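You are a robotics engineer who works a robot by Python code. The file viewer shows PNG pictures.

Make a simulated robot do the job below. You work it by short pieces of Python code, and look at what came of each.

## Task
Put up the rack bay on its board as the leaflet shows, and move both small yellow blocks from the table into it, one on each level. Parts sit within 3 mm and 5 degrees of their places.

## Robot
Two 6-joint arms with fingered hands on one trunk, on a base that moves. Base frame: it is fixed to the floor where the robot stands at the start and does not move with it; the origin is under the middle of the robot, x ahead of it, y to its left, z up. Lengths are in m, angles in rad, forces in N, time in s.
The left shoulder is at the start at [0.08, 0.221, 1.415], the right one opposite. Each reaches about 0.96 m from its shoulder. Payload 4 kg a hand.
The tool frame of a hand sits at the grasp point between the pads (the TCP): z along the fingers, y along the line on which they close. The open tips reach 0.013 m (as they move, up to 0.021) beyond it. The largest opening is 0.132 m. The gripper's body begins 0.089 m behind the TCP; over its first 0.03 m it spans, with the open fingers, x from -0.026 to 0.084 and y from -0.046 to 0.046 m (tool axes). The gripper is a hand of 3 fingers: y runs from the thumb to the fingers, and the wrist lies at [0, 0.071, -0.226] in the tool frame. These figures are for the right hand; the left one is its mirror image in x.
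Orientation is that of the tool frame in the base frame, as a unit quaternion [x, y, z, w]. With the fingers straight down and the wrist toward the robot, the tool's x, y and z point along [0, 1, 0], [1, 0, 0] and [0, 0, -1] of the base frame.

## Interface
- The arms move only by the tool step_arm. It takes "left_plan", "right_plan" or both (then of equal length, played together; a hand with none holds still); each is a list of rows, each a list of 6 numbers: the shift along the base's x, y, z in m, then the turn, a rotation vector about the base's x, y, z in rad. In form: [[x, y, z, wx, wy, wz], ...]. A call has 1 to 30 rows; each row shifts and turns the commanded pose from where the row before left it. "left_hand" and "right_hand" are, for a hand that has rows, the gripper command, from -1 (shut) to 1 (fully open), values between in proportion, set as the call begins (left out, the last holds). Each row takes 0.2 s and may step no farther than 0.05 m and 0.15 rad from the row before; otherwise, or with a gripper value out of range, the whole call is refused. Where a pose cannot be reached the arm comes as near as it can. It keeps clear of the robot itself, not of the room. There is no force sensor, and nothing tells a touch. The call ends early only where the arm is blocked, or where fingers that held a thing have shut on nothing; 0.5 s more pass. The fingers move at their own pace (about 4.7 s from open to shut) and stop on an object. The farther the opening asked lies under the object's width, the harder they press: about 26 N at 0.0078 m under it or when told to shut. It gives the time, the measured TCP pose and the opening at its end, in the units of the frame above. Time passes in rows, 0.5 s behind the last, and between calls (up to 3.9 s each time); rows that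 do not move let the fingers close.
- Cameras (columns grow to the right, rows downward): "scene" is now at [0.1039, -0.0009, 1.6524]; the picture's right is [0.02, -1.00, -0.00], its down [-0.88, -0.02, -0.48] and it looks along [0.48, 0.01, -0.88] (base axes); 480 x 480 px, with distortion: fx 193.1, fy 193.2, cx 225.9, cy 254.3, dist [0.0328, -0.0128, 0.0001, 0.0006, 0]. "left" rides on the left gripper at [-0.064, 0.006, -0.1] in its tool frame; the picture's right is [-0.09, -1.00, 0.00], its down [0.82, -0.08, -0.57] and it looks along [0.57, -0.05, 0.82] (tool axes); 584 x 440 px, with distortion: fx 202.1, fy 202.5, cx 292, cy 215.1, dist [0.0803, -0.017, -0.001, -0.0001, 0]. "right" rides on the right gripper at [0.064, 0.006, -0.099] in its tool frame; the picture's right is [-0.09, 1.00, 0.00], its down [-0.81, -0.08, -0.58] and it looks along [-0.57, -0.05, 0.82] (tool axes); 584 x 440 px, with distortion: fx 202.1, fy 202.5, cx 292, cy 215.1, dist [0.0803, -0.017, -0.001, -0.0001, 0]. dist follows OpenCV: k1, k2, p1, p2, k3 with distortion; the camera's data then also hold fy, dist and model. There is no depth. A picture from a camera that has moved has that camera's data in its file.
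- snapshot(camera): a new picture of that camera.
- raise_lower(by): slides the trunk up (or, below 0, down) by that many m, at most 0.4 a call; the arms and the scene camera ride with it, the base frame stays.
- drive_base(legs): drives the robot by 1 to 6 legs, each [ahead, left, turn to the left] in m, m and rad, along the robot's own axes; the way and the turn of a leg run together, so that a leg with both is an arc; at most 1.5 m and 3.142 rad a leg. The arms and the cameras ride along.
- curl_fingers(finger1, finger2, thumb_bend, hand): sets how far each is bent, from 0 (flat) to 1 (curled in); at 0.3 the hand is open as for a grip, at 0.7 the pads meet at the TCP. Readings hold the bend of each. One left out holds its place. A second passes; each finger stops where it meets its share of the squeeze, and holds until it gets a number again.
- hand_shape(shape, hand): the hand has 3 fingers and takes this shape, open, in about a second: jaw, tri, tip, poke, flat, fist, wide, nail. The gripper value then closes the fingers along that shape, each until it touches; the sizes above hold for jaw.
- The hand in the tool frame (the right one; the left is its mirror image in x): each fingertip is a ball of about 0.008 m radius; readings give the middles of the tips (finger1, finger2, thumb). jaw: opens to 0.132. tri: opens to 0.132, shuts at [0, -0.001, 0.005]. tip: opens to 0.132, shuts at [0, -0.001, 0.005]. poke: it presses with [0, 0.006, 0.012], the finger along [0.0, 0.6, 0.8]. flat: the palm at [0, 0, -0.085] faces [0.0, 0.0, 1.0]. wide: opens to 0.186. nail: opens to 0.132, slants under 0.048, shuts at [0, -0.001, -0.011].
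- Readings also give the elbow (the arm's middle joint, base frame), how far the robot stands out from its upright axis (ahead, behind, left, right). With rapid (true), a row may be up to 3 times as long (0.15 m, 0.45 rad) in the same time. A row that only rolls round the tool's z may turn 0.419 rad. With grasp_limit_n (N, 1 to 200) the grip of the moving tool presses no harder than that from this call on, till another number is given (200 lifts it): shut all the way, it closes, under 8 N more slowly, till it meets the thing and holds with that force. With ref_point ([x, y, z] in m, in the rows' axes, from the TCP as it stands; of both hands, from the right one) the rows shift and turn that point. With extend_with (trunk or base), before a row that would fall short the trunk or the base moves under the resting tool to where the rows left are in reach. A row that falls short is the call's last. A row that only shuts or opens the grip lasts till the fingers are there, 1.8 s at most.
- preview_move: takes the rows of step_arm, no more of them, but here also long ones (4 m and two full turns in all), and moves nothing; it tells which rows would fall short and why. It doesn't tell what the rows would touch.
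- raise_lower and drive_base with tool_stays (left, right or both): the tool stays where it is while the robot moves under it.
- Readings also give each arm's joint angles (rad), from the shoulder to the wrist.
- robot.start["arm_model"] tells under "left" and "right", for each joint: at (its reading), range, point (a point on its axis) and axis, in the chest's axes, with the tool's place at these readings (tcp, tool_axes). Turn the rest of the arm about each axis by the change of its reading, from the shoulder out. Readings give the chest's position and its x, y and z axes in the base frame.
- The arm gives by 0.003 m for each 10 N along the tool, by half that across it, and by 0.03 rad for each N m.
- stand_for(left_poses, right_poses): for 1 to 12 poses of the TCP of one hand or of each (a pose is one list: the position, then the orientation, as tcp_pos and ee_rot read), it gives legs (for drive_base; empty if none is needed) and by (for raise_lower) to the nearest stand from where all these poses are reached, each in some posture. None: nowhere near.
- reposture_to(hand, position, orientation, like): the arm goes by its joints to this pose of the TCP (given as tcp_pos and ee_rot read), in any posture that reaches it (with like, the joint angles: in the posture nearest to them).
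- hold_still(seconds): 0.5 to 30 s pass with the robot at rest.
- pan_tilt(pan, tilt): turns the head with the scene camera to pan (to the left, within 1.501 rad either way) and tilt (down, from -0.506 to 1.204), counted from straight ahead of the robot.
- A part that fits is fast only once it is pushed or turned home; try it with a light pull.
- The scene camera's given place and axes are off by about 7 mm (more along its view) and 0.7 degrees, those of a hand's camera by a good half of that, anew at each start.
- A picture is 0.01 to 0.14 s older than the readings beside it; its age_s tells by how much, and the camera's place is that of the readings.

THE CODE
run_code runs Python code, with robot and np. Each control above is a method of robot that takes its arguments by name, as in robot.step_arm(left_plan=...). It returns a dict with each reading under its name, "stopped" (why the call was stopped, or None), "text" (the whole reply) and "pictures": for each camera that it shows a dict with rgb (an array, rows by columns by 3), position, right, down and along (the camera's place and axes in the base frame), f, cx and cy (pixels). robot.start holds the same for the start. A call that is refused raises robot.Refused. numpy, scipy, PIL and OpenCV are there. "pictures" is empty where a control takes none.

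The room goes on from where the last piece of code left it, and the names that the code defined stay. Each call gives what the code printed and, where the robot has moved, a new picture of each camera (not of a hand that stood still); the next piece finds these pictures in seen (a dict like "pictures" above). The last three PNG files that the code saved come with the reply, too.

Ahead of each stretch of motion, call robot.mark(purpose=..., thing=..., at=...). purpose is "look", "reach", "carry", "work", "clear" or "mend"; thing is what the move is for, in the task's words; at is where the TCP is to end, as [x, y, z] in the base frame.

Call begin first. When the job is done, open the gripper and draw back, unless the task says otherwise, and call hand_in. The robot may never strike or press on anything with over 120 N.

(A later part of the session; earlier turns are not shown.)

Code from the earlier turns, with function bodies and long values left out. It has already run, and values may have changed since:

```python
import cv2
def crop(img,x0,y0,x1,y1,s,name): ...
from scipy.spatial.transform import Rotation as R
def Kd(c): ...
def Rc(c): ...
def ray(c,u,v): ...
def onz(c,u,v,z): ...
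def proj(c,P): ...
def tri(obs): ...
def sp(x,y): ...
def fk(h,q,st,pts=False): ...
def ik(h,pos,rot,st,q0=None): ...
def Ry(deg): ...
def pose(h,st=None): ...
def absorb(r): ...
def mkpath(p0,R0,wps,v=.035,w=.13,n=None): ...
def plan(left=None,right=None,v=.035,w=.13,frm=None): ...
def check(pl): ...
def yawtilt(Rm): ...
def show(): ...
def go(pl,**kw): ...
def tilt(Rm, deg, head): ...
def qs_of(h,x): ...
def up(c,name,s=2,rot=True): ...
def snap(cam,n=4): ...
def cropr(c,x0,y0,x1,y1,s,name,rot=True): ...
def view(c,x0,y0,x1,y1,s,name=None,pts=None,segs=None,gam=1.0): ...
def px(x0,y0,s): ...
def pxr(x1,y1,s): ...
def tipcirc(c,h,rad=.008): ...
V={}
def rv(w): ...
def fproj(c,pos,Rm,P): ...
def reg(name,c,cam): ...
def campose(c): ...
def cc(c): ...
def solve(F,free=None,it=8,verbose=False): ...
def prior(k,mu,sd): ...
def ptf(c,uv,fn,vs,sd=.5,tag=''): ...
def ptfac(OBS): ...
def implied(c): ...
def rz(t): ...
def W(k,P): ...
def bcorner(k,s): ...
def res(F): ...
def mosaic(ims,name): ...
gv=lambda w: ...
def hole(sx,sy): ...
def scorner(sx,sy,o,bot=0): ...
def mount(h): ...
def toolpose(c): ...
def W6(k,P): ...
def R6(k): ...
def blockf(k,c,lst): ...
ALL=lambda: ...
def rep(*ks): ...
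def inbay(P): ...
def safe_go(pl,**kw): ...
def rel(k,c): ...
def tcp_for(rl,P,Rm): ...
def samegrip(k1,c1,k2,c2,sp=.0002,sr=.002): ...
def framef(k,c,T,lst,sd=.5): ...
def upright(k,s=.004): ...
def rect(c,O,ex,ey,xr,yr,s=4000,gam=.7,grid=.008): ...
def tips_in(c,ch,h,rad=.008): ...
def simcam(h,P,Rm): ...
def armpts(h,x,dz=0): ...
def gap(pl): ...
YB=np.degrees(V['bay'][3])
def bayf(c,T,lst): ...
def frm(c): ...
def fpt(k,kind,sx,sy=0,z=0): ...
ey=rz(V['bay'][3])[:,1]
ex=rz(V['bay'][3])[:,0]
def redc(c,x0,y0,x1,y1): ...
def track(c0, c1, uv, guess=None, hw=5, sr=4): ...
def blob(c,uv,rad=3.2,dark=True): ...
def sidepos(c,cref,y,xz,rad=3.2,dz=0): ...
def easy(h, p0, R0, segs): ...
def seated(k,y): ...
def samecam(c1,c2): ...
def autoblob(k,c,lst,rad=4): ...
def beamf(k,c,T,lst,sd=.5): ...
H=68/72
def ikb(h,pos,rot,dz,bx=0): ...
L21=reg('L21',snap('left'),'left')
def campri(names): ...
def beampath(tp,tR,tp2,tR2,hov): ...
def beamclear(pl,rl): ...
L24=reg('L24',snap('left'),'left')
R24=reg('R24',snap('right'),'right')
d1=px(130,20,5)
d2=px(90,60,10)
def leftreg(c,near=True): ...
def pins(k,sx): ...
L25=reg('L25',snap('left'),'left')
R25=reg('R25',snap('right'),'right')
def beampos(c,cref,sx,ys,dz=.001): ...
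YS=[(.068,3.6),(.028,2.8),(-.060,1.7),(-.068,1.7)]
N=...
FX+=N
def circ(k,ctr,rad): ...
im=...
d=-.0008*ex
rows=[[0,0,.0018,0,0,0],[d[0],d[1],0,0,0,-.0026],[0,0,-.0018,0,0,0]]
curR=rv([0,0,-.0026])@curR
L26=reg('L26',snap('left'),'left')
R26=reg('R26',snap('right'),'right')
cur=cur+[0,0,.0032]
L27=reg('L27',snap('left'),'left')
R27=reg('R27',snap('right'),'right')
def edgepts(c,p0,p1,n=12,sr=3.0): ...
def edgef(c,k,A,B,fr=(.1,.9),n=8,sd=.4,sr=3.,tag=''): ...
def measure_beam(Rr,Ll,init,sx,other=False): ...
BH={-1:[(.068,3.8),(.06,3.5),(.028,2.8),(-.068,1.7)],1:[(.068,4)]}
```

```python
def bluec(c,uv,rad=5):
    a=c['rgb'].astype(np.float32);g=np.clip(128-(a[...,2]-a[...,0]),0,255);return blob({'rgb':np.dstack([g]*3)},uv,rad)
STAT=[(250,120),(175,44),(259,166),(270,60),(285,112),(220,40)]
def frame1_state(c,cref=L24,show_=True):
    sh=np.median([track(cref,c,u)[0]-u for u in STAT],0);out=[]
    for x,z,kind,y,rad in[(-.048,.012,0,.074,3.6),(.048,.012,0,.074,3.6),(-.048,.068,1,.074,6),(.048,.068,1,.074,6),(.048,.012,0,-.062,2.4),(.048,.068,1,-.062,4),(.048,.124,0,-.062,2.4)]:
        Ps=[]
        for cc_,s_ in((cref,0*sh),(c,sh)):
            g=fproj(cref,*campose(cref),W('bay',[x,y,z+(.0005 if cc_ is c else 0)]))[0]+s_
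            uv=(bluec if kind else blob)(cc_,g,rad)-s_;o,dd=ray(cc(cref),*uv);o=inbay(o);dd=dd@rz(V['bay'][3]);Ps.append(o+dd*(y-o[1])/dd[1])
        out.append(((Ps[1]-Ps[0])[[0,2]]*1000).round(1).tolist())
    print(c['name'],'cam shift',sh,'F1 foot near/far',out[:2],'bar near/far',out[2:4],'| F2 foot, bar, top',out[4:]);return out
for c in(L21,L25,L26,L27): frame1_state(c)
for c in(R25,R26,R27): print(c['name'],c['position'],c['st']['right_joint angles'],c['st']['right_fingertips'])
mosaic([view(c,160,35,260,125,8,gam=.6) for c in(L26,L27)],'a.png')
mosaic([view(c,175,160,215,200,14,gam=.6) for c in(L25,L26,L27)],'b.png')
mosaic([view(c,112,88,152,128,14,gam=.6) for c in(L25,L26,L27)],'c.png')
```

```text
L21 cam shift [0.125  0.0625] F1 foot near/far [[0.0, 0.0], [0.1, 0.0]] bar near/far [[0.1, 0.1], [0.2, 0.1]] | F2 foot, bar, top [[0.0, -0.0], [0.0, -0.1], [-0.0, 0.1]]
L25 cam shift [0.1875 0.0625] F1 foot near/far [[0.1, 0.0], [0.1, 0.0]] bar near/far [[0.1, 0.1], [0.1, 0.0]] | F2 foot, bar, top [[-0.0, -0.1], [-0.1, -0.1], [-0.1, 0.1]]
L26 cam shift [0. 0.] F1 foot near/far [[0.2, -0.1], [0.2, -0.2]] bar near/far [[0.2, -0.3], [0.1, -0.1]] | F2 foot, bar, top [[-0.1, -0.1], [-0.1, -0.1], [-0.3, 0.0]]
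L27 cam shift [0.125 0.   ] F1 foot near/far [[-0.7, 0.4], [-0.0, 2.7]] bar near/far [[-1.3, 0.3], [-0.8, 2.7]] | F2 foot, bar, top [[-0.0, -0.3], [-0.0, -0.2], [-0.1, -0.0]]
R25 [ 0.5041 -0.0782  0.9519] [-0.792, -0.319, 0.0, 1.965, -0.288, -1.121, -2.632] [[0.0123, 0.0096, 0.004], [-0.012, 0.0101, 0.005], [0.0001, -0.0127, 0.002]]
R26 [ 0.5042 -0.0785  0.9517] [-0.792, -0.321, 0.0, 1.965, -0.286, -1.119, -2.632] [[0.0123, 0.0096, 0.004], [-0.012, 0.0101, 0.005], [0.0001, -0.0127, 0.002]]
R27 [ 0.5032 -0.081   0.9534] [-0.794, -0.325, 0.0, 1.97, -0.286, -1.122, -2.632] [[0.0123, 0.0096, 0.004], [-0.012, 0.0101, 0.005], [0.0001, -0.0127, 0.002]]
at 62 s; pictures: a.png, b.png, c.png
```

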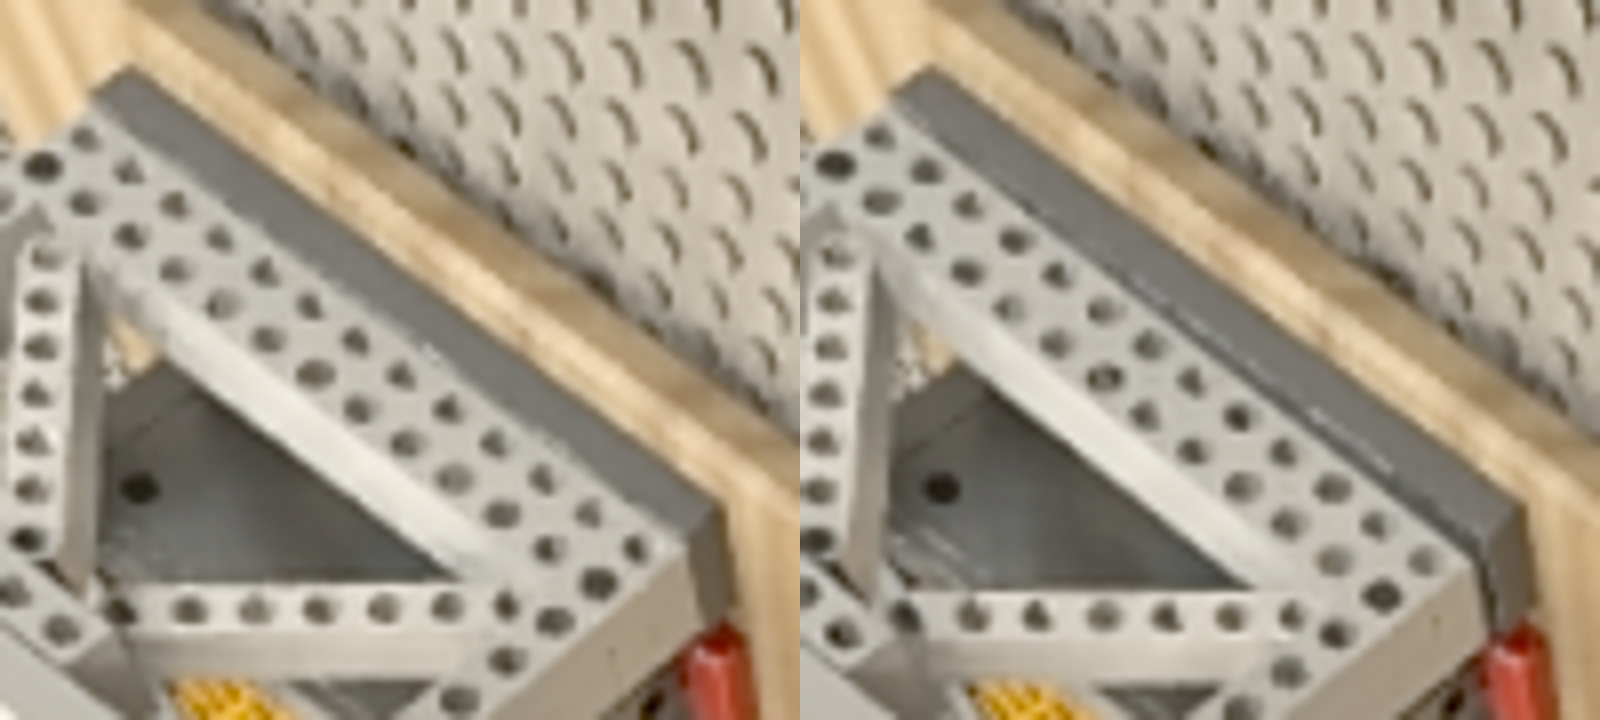

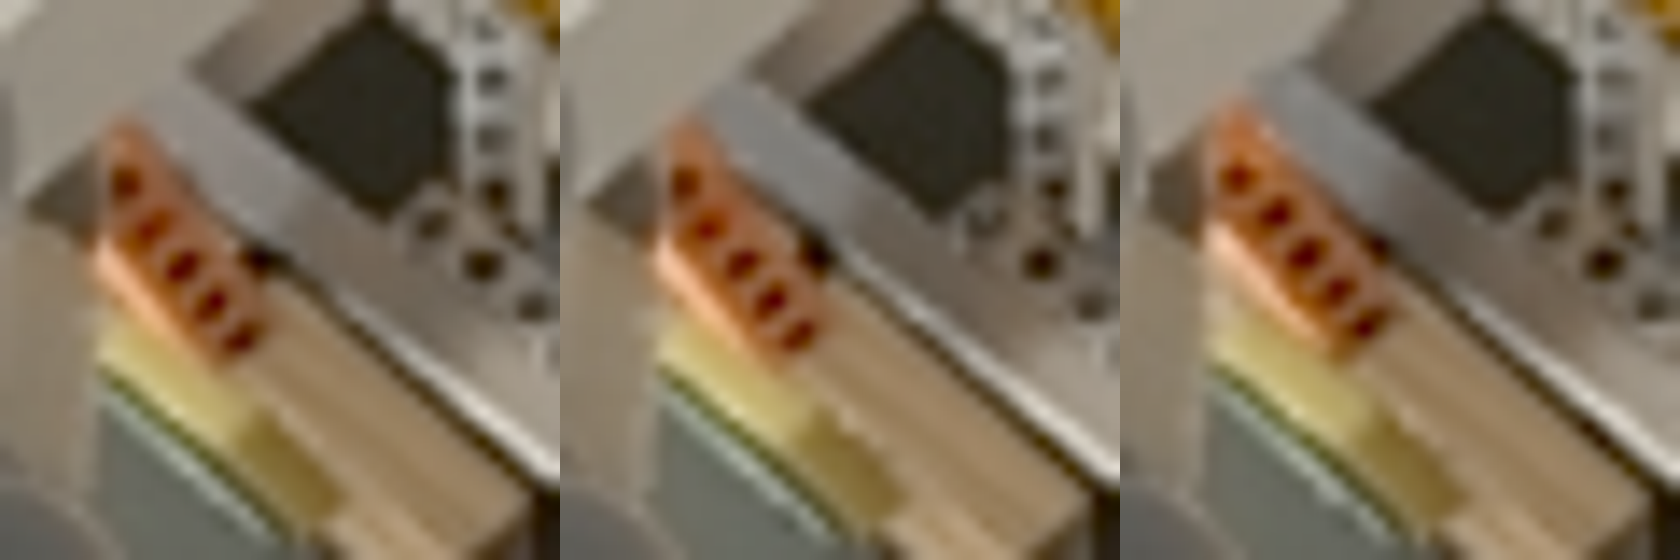

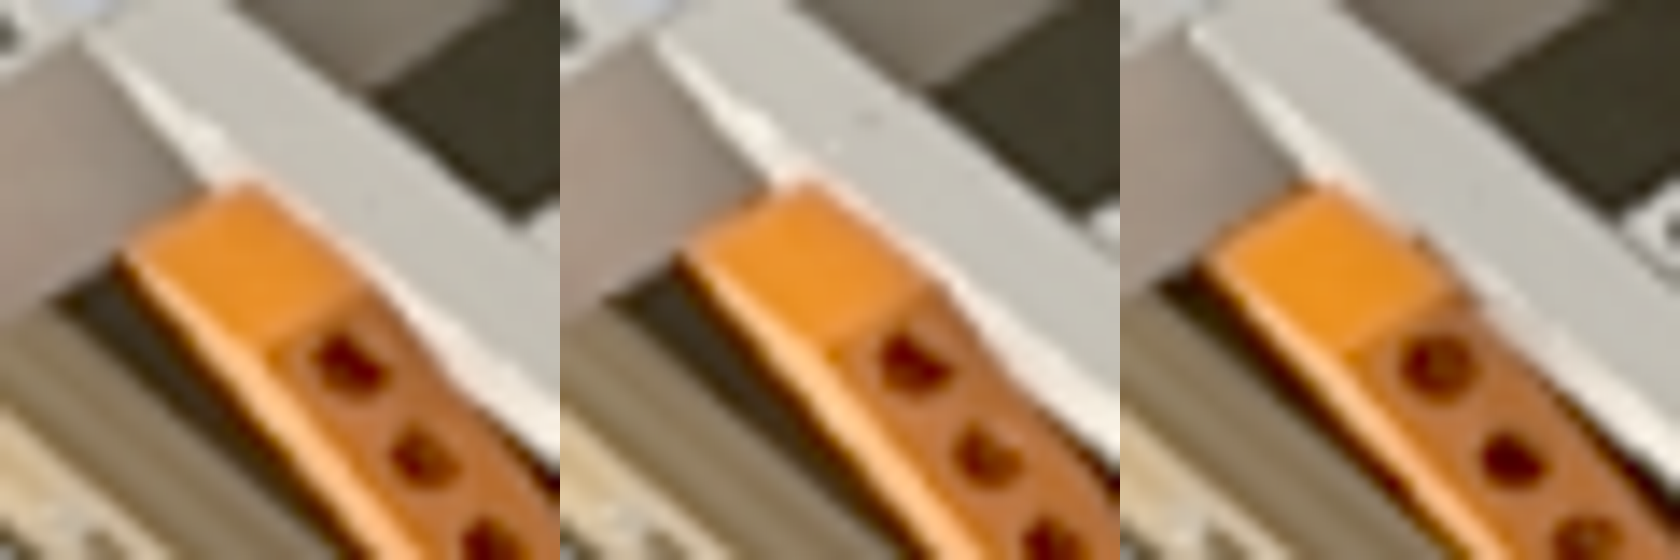

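```python
robot.mark(purpose='mend',thing='first upright frame, which came loose; the beam is drawn out first',at=[float(x) for x in cur+[0,0,.011]])
d=.0005*ex+.0002*ey
r=absorb(robot.step_arm(right_plan=[[float(d[0]),float(d[1]),.0005,0,0,0],[0,0,.002,0,0,0],[0,0,.004,0,0,0],[0,0,.004,0,0,0]]));show();cur=cur+d+[0,0,.0105]
L28=reg('L28',snap('left'),'left');R28=reg('R28',snap('right'),'right');frame1_state(L28)
view(R28,130,20,420,330,5,'a.png',gam=.8);view(L28,90,30,270,210,8,'b.png',gam=.7)
```

```text
left [0.6147 0.1666 0.8468] (np.float64(-162.03), array([-14.73, -41.18])) 0.1208 [0.34, 0.34, 0.34]
right [ 0.478  -0.02    0.8641] (np.float64(-160.79), array([-5.63, -2.6 ])) 0.0114 [0.69, 0.69, 0.66]
t 62.7 stopped None chest [0.1724, 0.0002, 1.4648]
L28 cam shift [0. 0.] F1 foot near/far [[-0.3, 1.3], [0.0, 1.4]] bar near/far [[-0.2, 1.2], [0.1, 1.4]] | F2 foot, bar, top [[0.2, -0.4], [0.2, -0.3], [0.1, -0.3]]
at 63 s; pictures: scene, right, a.png, b.png
```

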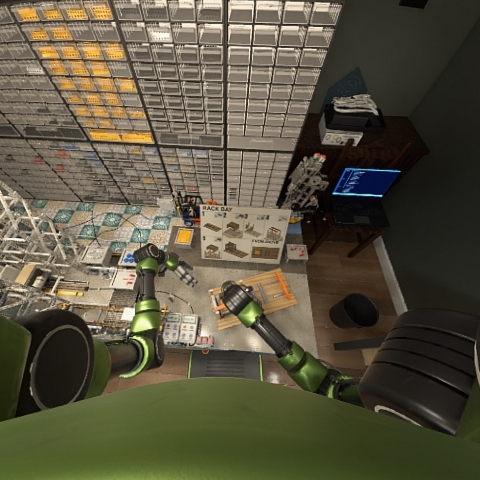

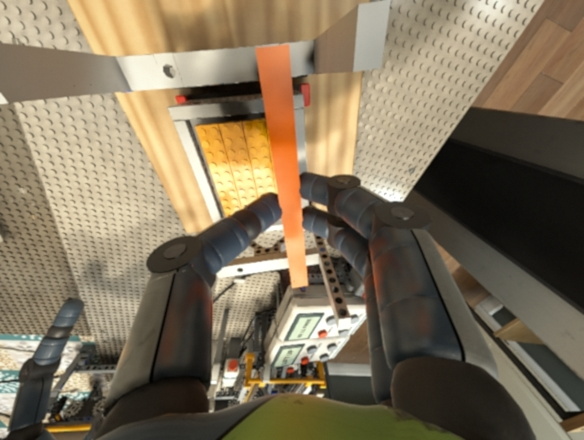

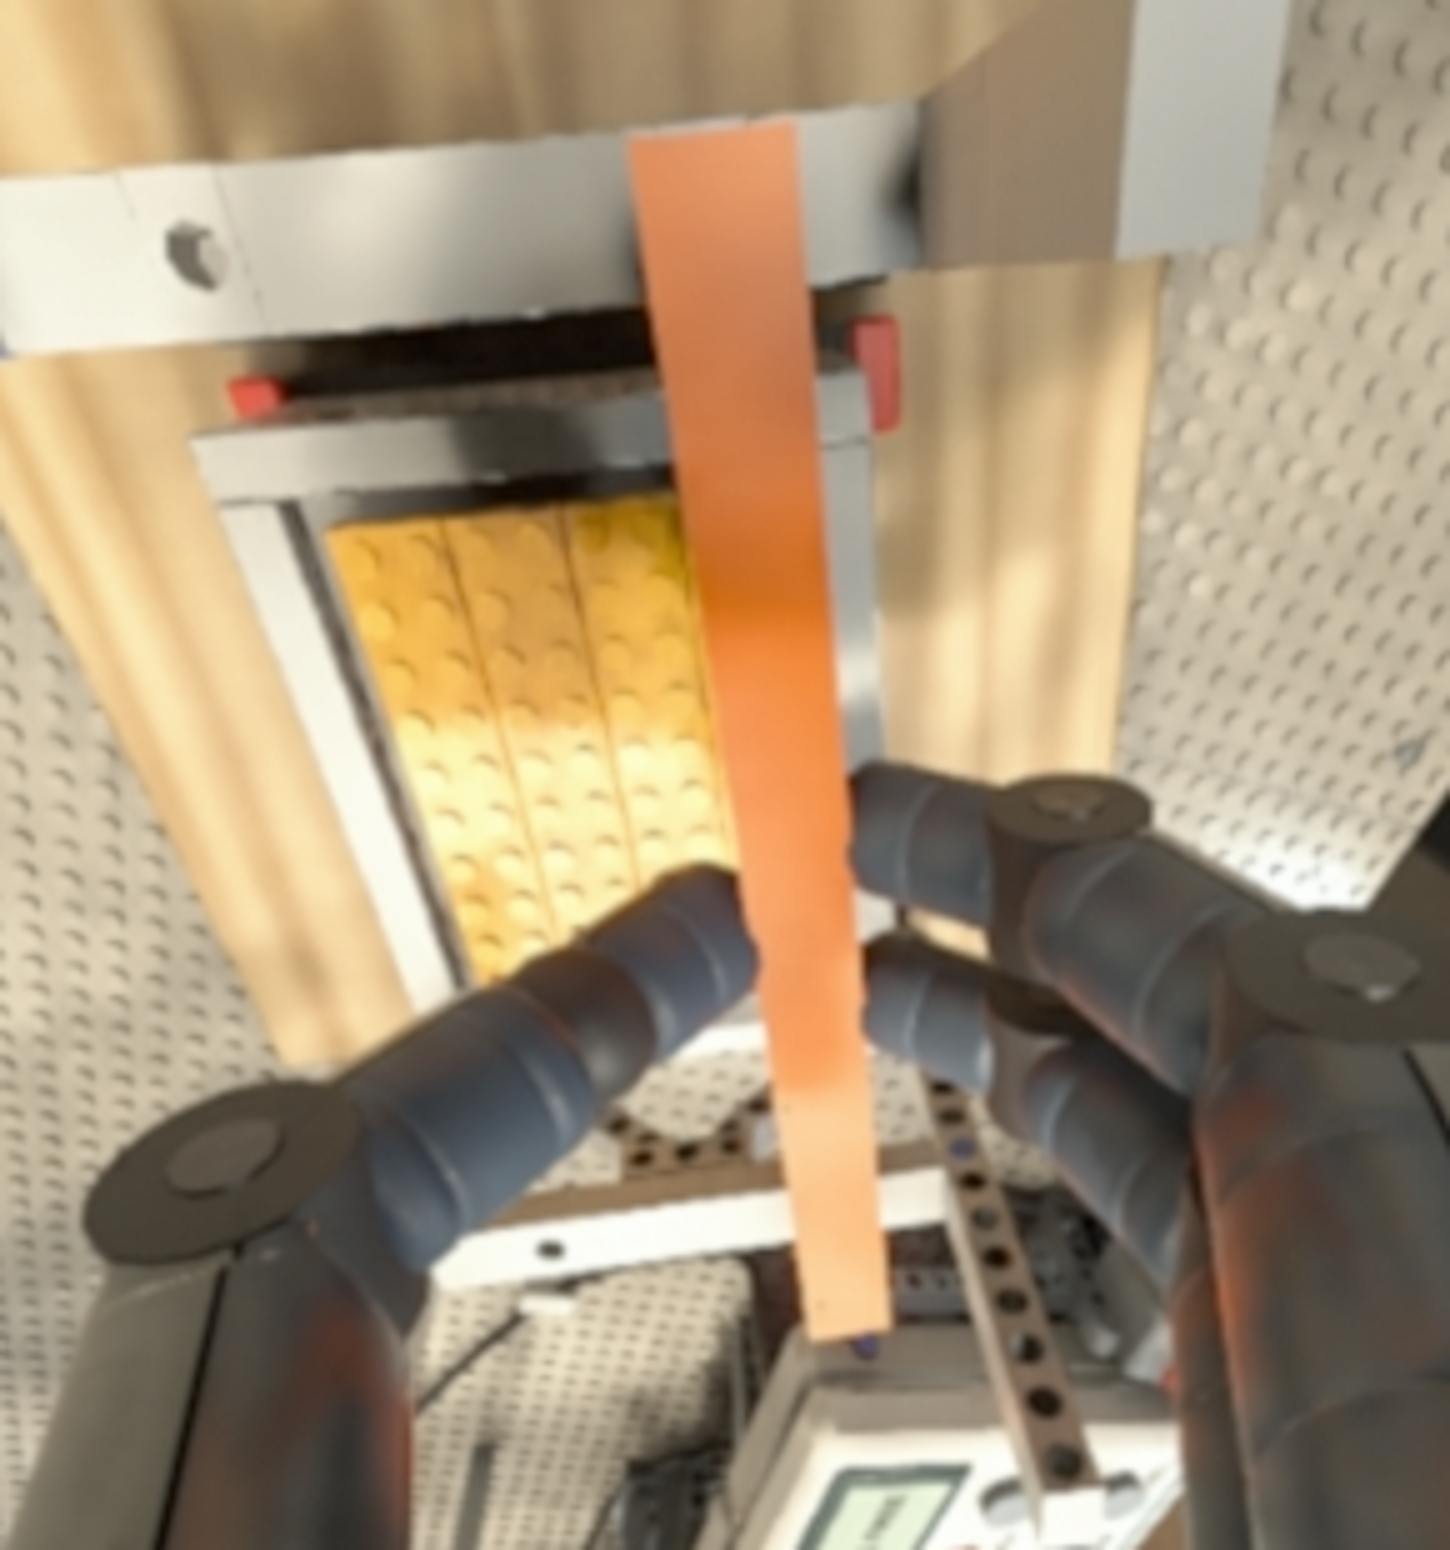

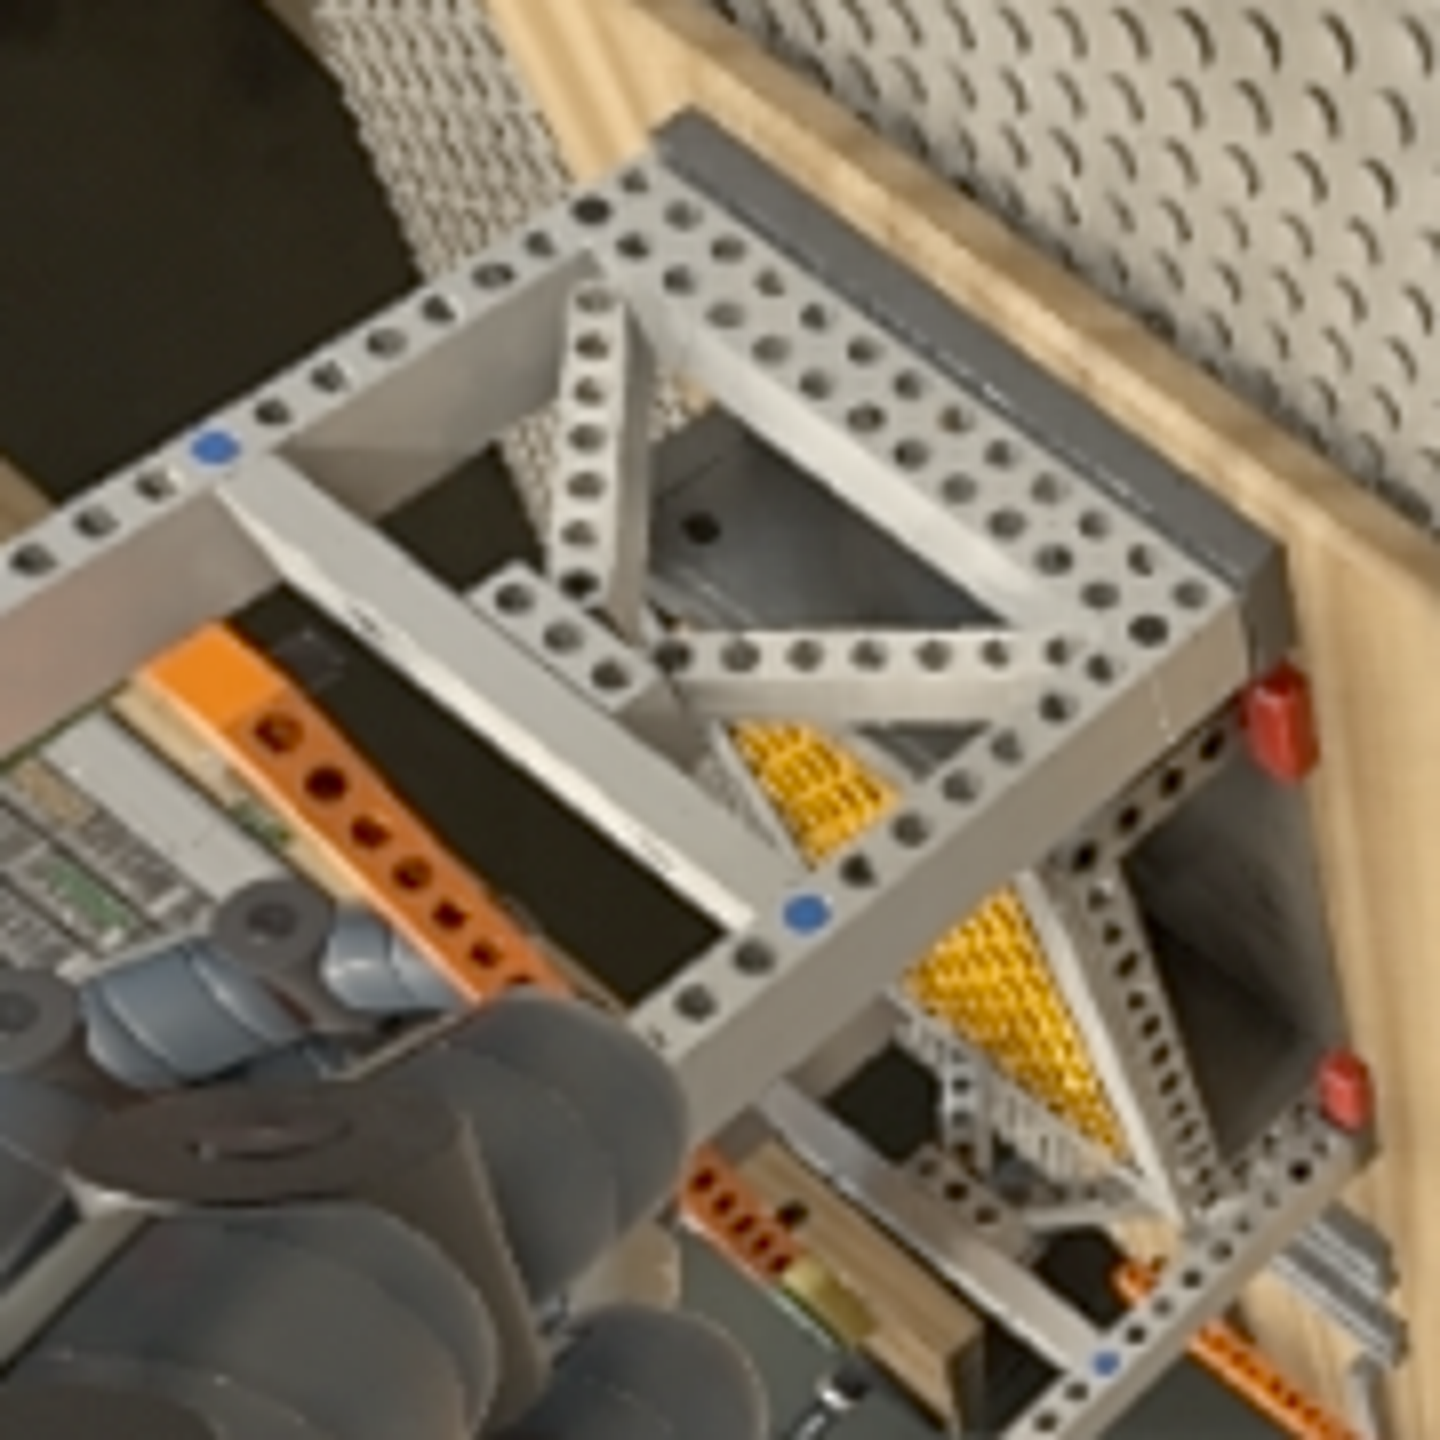

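```python
V['n_R28']=V['n_R27']+np.r_[R27['position']-R28['position']+d+[0,0,.0112],0,0,0]
V['n_L28']=V['n_L25']+np.r_[L25['position']-L28['position'],0,0,0]
N=framef('F2f',R28,d1,[((197,256),('hole',1)),((918,100),('junc',-1,-1)),((923,271),('junc',-1,1)),((1116,262),('topin',-1,1)),((1258,243),('top',-1,1))])+blockf('B1_f',R28,[(d1(186,438),(1,-1,1))])
V['F1_28']=V['F1f']+[0,0,.0013,0,0,0]
N+=framef('F1_28',R28,d1,[((551,1250),('hole',1)),((963,1148),('blue',-1,-1)),((1065,1462),('side',-.048,-1,.124)),((687,1152),('side',0,-1,.06))])
solve(N+campri(['R28']),{'n_R28'});res(N);tp,tR=toolpose(R28);print(tp,yawtilt(tR),cur)
th=tR@np.array([0,-.0127,.002]);goal=W('bay',[0,.068,0])-th;goal[2]=.858;print(goal,th)
robot.mark(purpose='mend',thing='first upright frame, pressed home again',at=[float(goal[0]),float(goal[1]),.852])
safe_go(easy('right',tp,tR,[(goal+[0,0,.006]-.003*ey,tR,4),(goal,tR,2)]));cur=goal.copy();curR=tR
L29=reg('L29',snap('left'),'left');R29=reg('R29',snap('right'),'right');frame1_state(L29)
view(R29,130,100,450,330,5,'a.png',gam=.8);view(L29,90,30,270,210,8,'b.png',gam=.7)
```

```text
R28 F2f('hole', 1)[-0.2  0.4]; R28 F2f('junc', -1, -1)[ 0.6 -0.3]; R28 F2f('junc', -1, 1)[ 0.2 -0.1]; R28 F2f('topin', -1, 1)[0.  0.1]; R28 F2f('top', -1, 1)[-0.2 -0.1]; R28 B1_f(1, -1, 1)[ 0.4 -0.2]; R28 F1_28('hole', 1)[-0.   0.3]; R28 F1_28('blue', -1, -1)[-0.2  0. ]; R28 F1_28('side', -0.048, -1, 0.124)[-0.4 -0.3]; R28 F1_28('side', 0, -1, 0.06)[-0.1  0.5]
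[ 0.4785 -0.0204  0.8629] (np.float64(-160.78), array([-5.62, -2.46])) [ 0.4785 -0.0206  0.8629]
[0.4672 0.0471 0.858 ] [ 0.0117  0.0041 -0.0033]
left [0.6149 0.1661 0.8467] (np.float64(-162.12), array([-14.85, -41.1 ])) 0.1208 [0.34, 0.34, 0.34]
right [0.4693 0.0462 0.8609] (np.float64(-160.46), array([-5.81, -2.48])) 0.0114 [0.69, 0.69, 0.66]
t 64.5 stopped None chest [0.1715, 0.0009, 1.4655]
L29 cam shift [-0.6875 -2.3125] F1 foot near/far [[-0.0, -1.4], [-3.1, -2.4]] bar near/far [[1.4, -7.3], [6.4, 6.8]] | F2 foot, bar, top [[1.0, 1.0], [1.1, 1.2], [0.8, 1.9]]
at 64 s; pictures: scene, right, a.png, b.png
```

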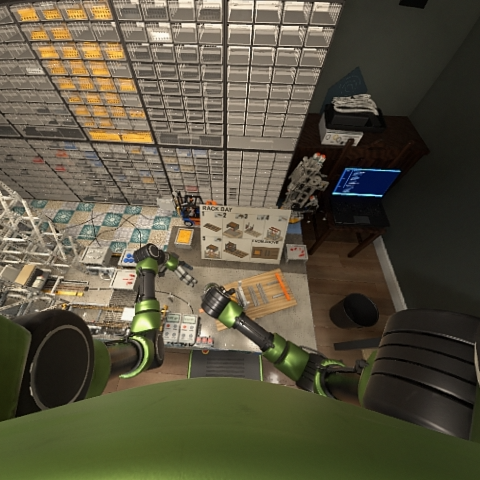

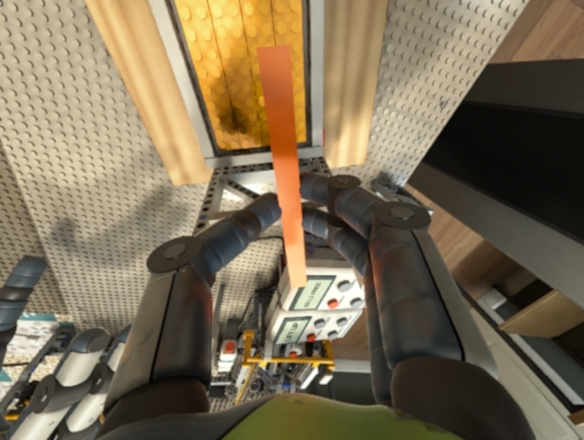

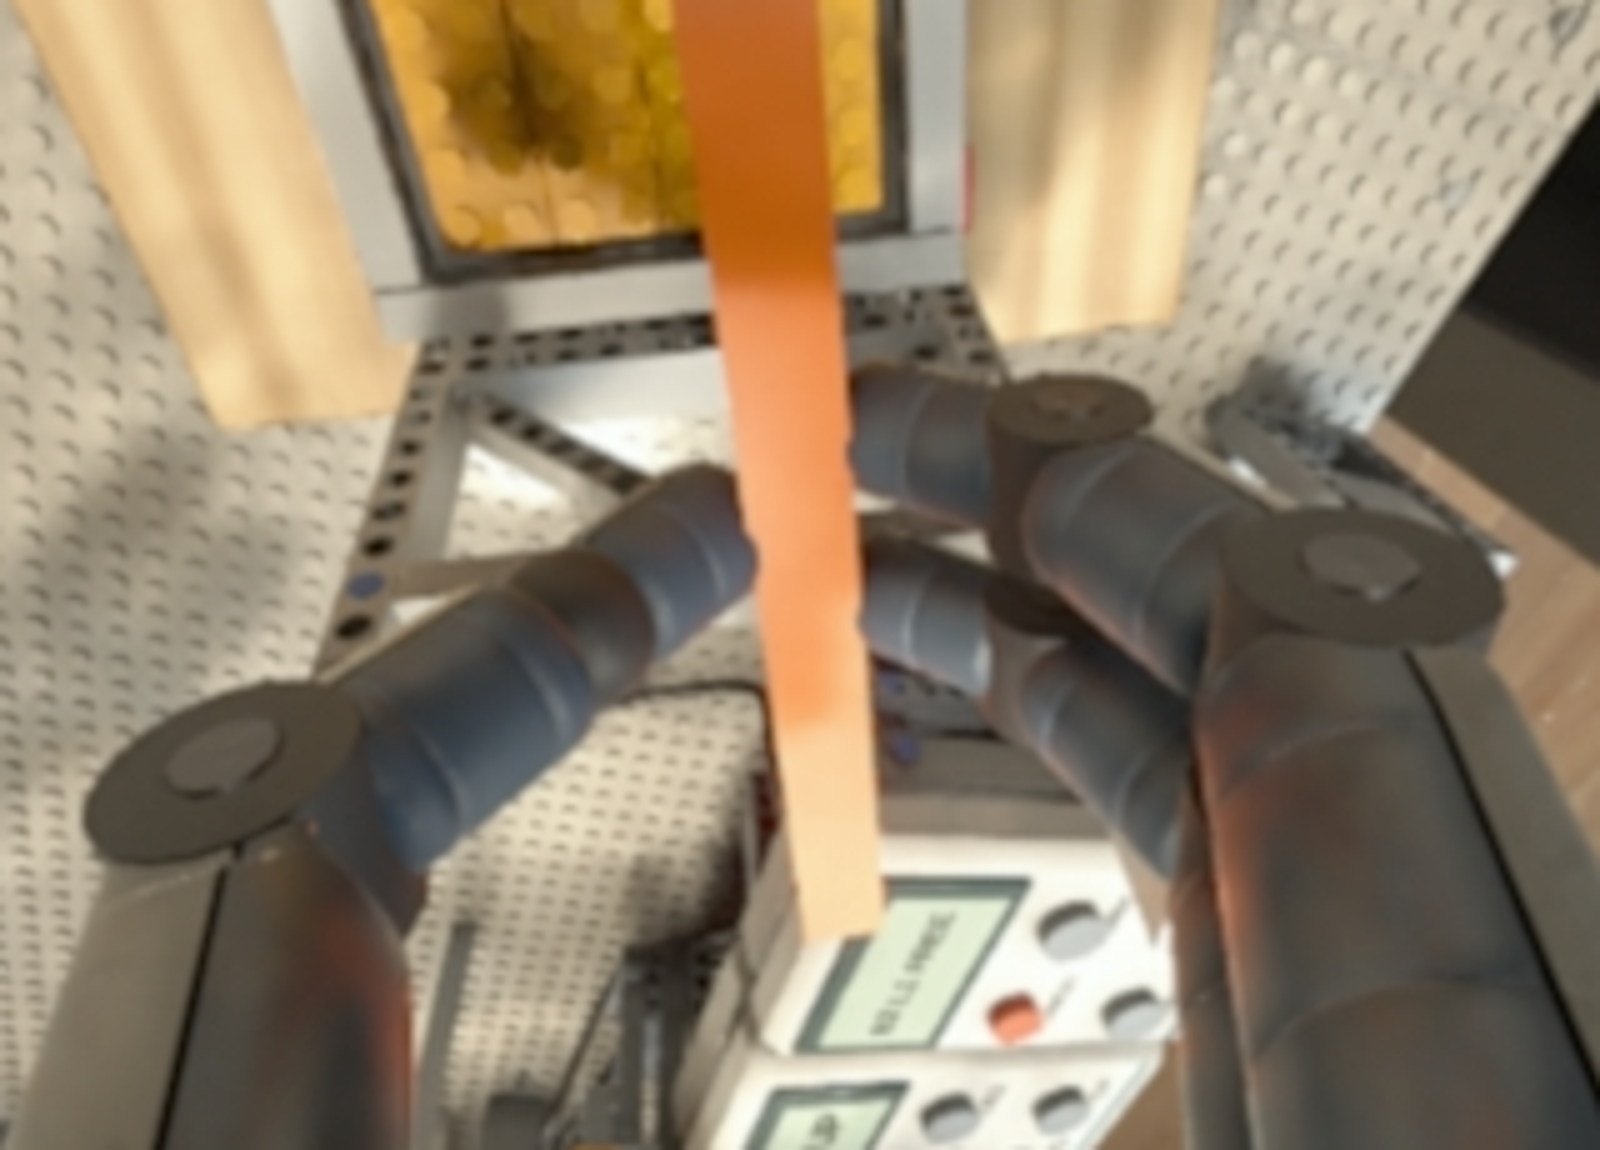

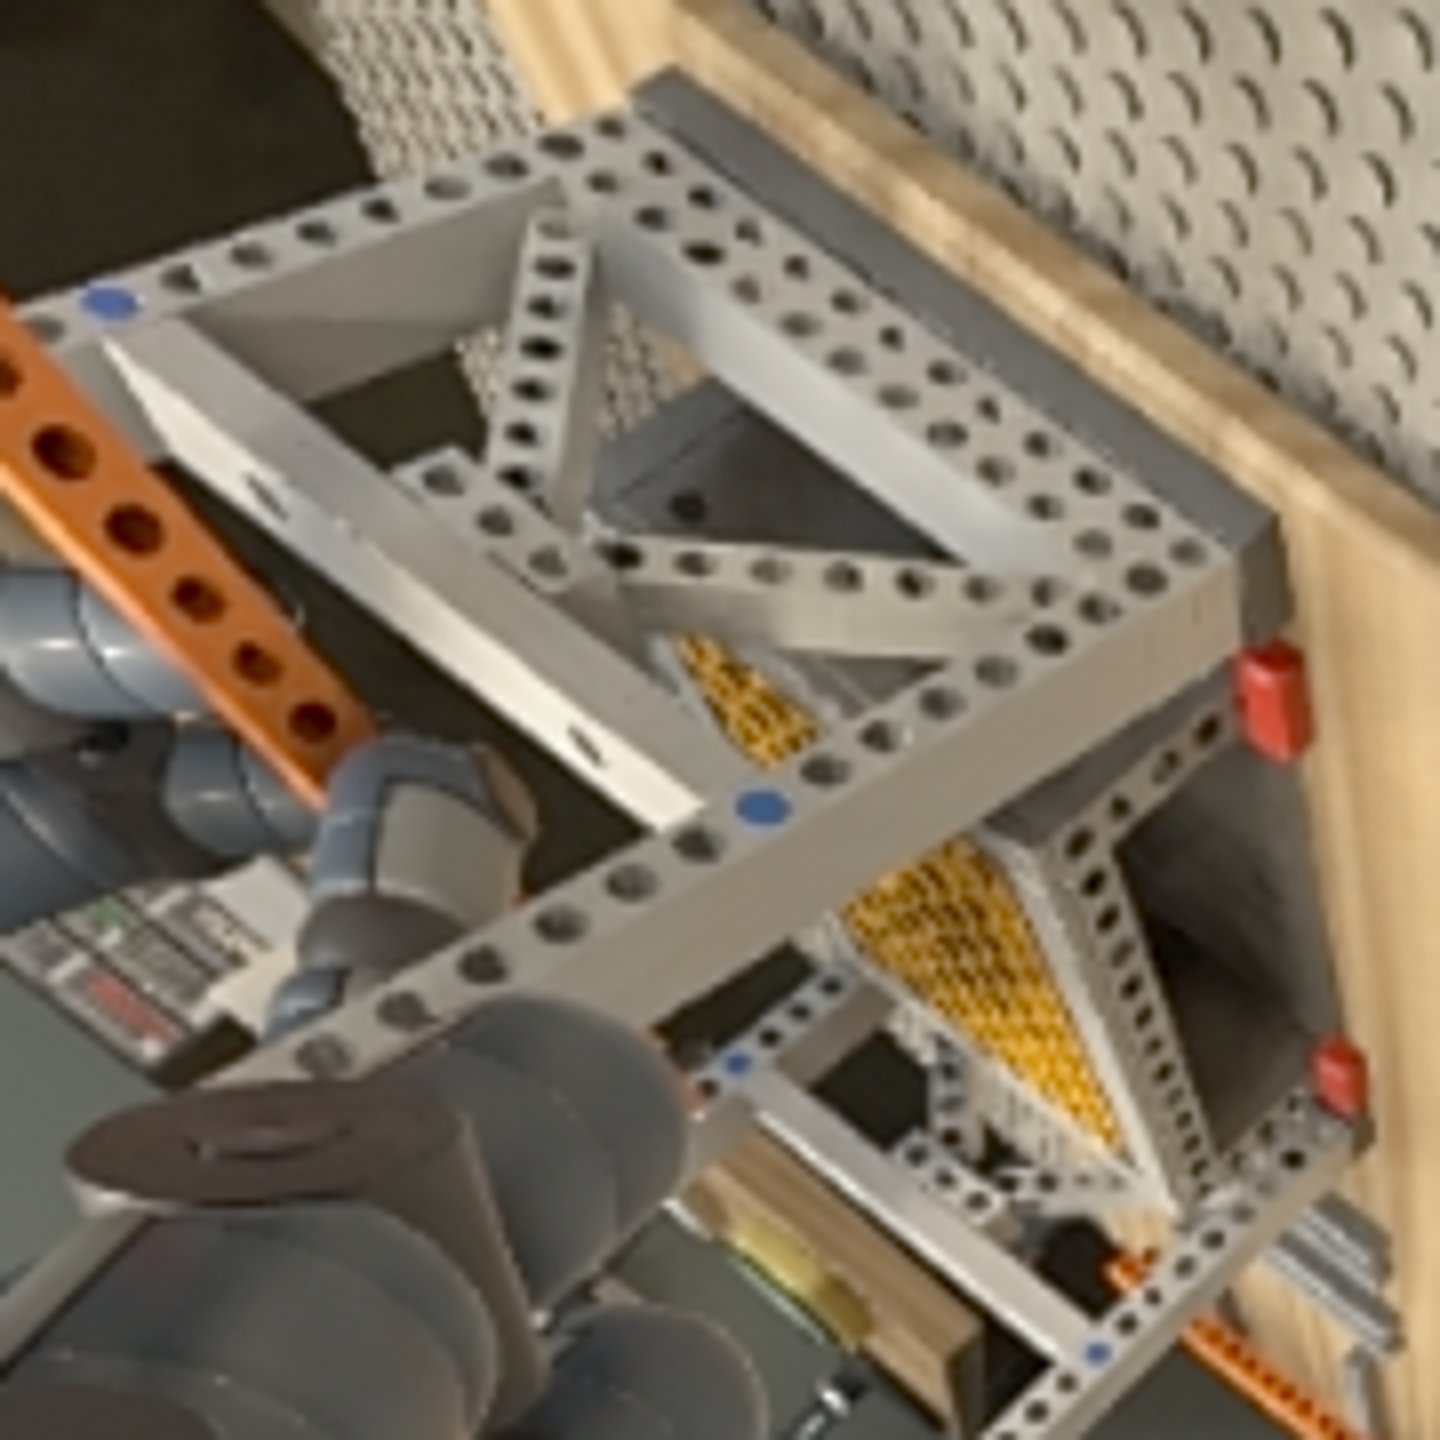

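```python
TAB=[(270,60),(220,20),(330,100),(400,60),(300,250),(330,300),(75,110)]
print([ (track(L24,L29,u,hw=8,sr=3)[0]-u).round(2) for u in TAB])
def clone_pose(c,c0):
    p0,R0=campose(c0);m=V['m_'+c['cam']];V['n_'+c['name']]=np.r_[p0-c['position']-c['R']@m[:3],R.from_matrix(R0@(c['R']@rv(m[3:])).T).as_rotvec()]
clone_pose(L29,L24)
e8=px(90,30,8);e5=px(130,100,5)
V['F1_29']=V['F1f']+[0,0,.002,0,-.22,-.08];V['F2_29']=V['F2f'].copy();V['B1_29']=V['B1_f'].copy();V['bay29']=V['bay'].copy()
N=framef('F1_29',L29,e8,[((108,302),('blue',-1,1)),((762,806),('blue',1,1)),((562,147),('side',-.048,1,.012)),((1146,579),('side',.048,1,.012)),((322,1057),('side',.048,1,.116)),((266,497),('hole',-1)),((588,747),('hole',1)),((494,520),('side',0,1,.06)),((1233,559),('bot',1,1))])
N+=framef('F1_29',R29,e5,[((364,586),('blue',1,-1)),((377,546),('side',.048,-1,.06)),((428,365),('side',.048,-1,.02))])
N+=framef('F2_29',L29,e8,[((737,1063),('blue',-1,1)),((1097,1352),('blue',1,1)),((1293,1159),('side',.048,1,.012))])+[upright('F2_29',.002),prior('F2_29',V['F2f'],[.01,.01,.0003,.1,1,1])]
for uv,P in[((626,95),(-.0517,.0757,0)),((675,63),(-.0517,.0757,-.0073)),((1234,547),(.0517,.0757,0)),((1275,512),(.0517,.0757,-.0073)),((1352,1160),(.0517,-.0757,0))]:
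    N.append(ptf(L29,e8(*uv),(lambda P=P:W('bay29',P)),['bay29'],tag='strip'))
FLb=inbay(V['p_FL']);print(FLb,inbay(V['p_FR']))
N+=[ptf(R29,e5(218,428),lambda:W('bay29',FLb),['bay29'],tag='FL'),ptf(R29,e5(1172,322),lambda:W('bay29',FLb*[-1,1,1]),['bay29'],tag='NL'),prior('bay29',V['bay'],[.02,.02,.0002,.2])]
N+=blockf('B1_29',R29,[(e5(389,341),(1,1,1)),(e5(966,281),(-1,1,1))])
N+=[dict(v=['B1_29','bay29'],f=lambda:np.r_[(V['B1_29'][:3]-W('bay29',[.0012,-.0002,-.0072]))/[.001,.001,.0001],(V['B1_29'][3]-V['bay29'][3])/.01,V['B1_29'][4:]/.001],tag='blk'),dict(v=['F2_29','bay29'],f=lambda:np.r_[(V['F2_29'][:3]-W('bay29',[0,-.068,0]))/.0003,(V['F2_29'][3]-V['bay29'][3])/.003],tag='f2')]
sd=solve(N+campri(['R29']),{'F1_29','F2_29','B1_29','bay29','n_R29'},it=25);res(N);rep('bay','bay29','F1_29','F2_29','B1_29');print(toolpose(R29)[0],yawtilt(toolpose(R29)[1]),cur)
in29=lambda P:(np.array(P)-V['bay29'][:3])@rz(V['bay29'][3])
print('foot',in29(W6('F1_29',[[-.04,0,0],[.04,0,0],[-.04,0,-.0065],[.04,0,-.0065],[-.048,0,.128]])))
view(L29,0,0,330,260,4,'a.png',gam=.7)
```

```text
[array([-0.12, -0.5 ]), array([-0.12, -0.5 ]), array([ 0.  , -0.38]), array([ 0.38, -0.75]), array([0., 0.]), array([0.  , 0.12]), array([-1.75,  2.25])]
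[ 0.0992  0.0819 -0.0106] [ 0.0981 -0.3173 -0.0081]
L29 F1_29('blue', -1, 1)[0.3 0.1]; L29 F1_29('blue', 1, 1)[-0.1  0.2]; L29 F1_29('side', -0.048, 1, 0.012)[-0.4 -0. ]; L29 F1_29('side', 0.048, 1, 0.012)[-0.6  0.4]; L29 F1_29('side', 0.048, 1, 0.116)[ 0.6 -0.5]; L29 F1_29('hole', -1)[-0.1 -0.1]; L29 F1_29('hole', 1)[-0.5 -0.3]; L29 F1_29('side', 0, 1, 0.06)[0.3 0.1]; L29 F1_29('bot', 1, 1)[ 0.1 -0.2]; R29 F1_29('blue', 1, -1)[ 0.1 -0.3]; R29 F1_29('side', 0.048, -1, 0.06)[-0.  0.]; R29 F1_29('side', 0.048, -1, 0.02)[-0.7  5.4]; L29 F2_29('blue', -1, 1)[-0.  -0.2]; L29 F2_29('blue', 1, 1)[-0.1  0. ]; L29 F2_29('side', 0.048, 1, 0.012)[-0.   0.2]; upright[-0.   0.1]; prior F2_29[-0.1  0.2  0.1 -0.   0.   0. ]; L29 strip[ 0.3 -0.5]; L29 strip[-0.2  0. ]; L29 strip[0.4 0.2]; L29 strip[0.3 0.3]; L29 strip[-0.1  0.7]; R29 FL[0.3 0.1]; R29 NL[ 0.4 -0.2]; prior bay29[-0.   0.1  0.1 -0. ]; R29 B1_29(1, 1, 1)[0.4 0. ]; R29 B1_29(-1, 1, 1)[-0.5 -0. ]; blk[ 0.  -0.4  0.  -0.1  0.   0. ]; f2[ 0.1 -0.  -0.1  0. ]
bay [ 0.5017 -0.0129  0.7698  0.3411] +- None [19.54]
bay29 [ 0.4997 -0.0094  0.7698  0.3334] +- [0.0003 0.0004 0.0002 0.0025] [19.1]
F1_29 [ 0.4767  0.0552  0.7718  0.3301 -0.1572 -0.0432] +- [0.0003 0.0005 0.0002 0.0036 0.006  0.0027] [18.92 -9.01 -2.47]
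F2_29 [ 0.522  -0.0736  0.7698  0.3336 -0.      0.0003] +- [0.0004 0.0005 0.0002 0.0039 0.002  0.0019] [19.11 -0.    0.02]
B1_29 [ 0.5009 -0.01    0.7627  0.3309  0.0001  0.    ] +- [0.0005 0.0006 0.0002 0.0055 0.001  0.001 ] [18.96  0.    0.  ]
[0.468  0.0457 0.8592] (np.float64(-160.33), array([-5.96, -2.46])) [0.4672 0.0471 0.858 ]
foot [[-0.0406  0.0687  0.0024]
 [ 0.0394  0.0684  0.0016]
 [-0.0407  0.0676 -0.004 ]
 [ 0.0393  0.0673 -0.0048]
 [-0.0473  0.0895  0.1288]]
at 64 s; pictures: a.png
```

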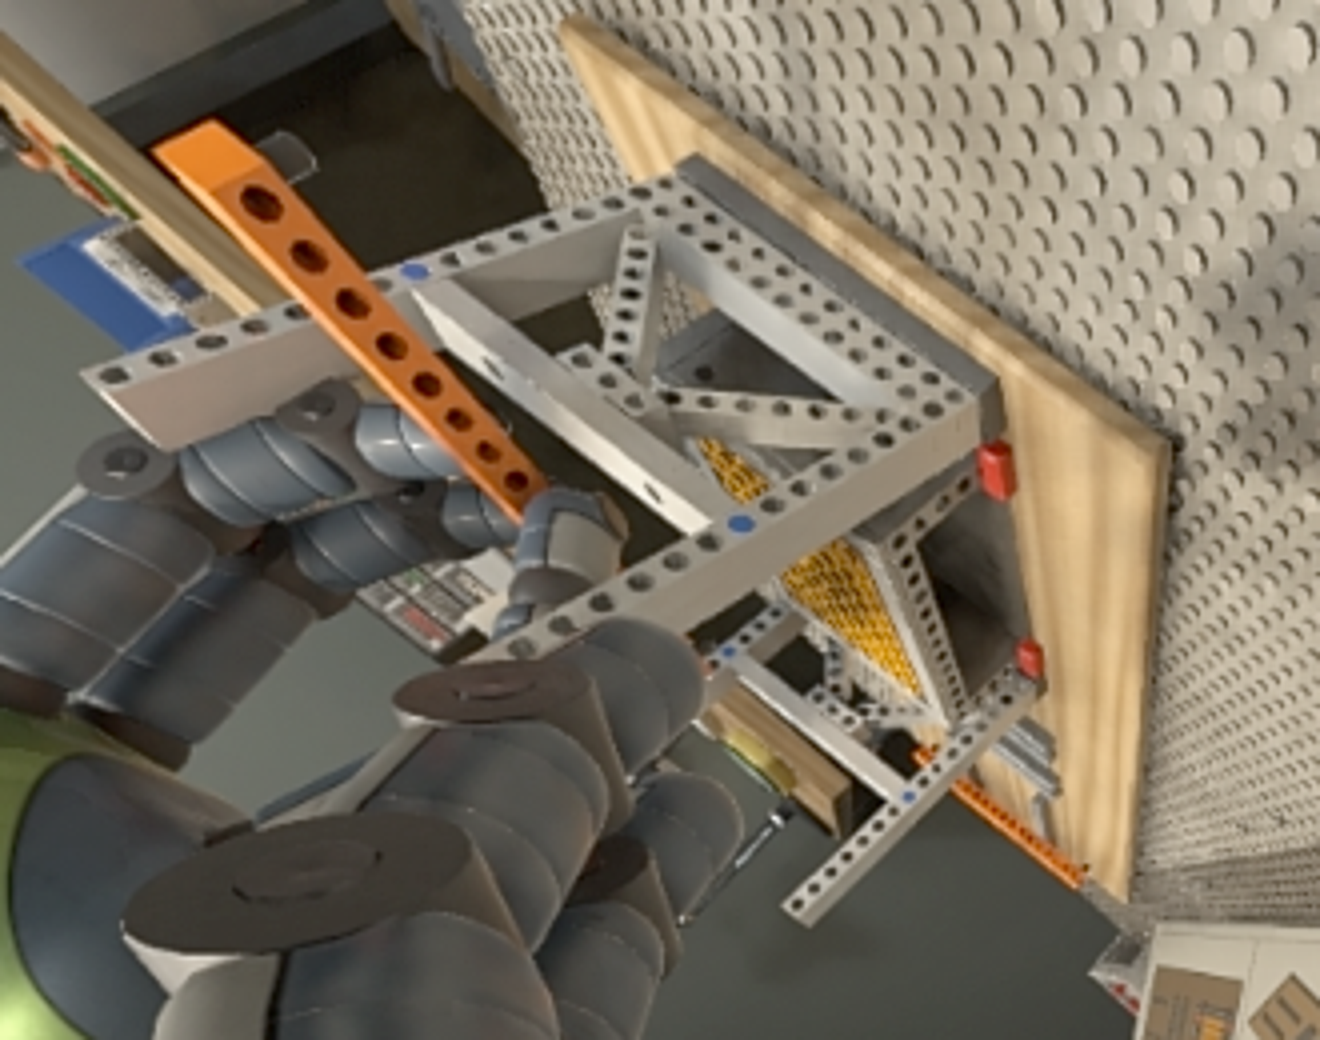

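```python
def setbay(k):
    global ex,ey,YB
    old=V['bay'].copy();new=V[k][:4].copy();Rd=rz(new[3]-old[3])
    for n in('F1f','F2f','B1_f','M1','M2'):
        V[n][:3]=new[:3]+Rd@(V[n][:3]-old[:3]);V[n][3]+=new[3]-old[3]
    V['bay']=new;ex,ey=rz(new[3])[:,0],rz(new[3])[:,1];YB=np.degrees(new[3])
import copy
VOLD=copy.deepcopy(V);FRb=inbay(V['p_FR'])
setbay('bay29')
goal=W('bay',[-.004,.004,0]);goal[2]=.872
robot.mark(purpose='mend',thing='first upright frame; the hand backs off from its post',at=[float(x) for x in goal])
safe_go(easy('right',cur,curR,[(cur-.012*ey+.002*ex+[0,0,.001],curR,2),(cur-.034*ey+.005*ex+[0,0,.004],curR,2),(goal,curR,3)]));cur=goal.copy()
L30=reg('L30',snap('left'),'left');R30=reg('R30',snap('right'),'right');clone_pose(L30,L24)
print([ (track(L24,L30,u,hw=8,sr=3)[0]-u).round(2) for u in TAB[:6]])
view(R30,130,10,450,320,5,'a.png',gam=.8);view(L30,90,30,270,210,8,'b.png',gam=.7)
```

```text
left [0.6148 0.1666 0.8468] (np.float64(-162.13), array([-14.76, -41.15])) 0.1208 [0.34, 0.34, 0.34]
right [ 0.4948 -0.007   0.872 ] (np.float64(-161.03), array([-5.82, -2.45])) 0.0114 [0.69, 0.69, 0.66]
t 66.3 stopped None chest [0.1707, -0.0003, 1.4649]
[array([-0.12, -0.12]), array([0., 0.]), array([-0.12,  0.  ]), array([-0.12,  0.  ]), array([0., 0.]), array([0., 0.])]
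at 66 s; pictures: scene, right, a.png, b.png
```

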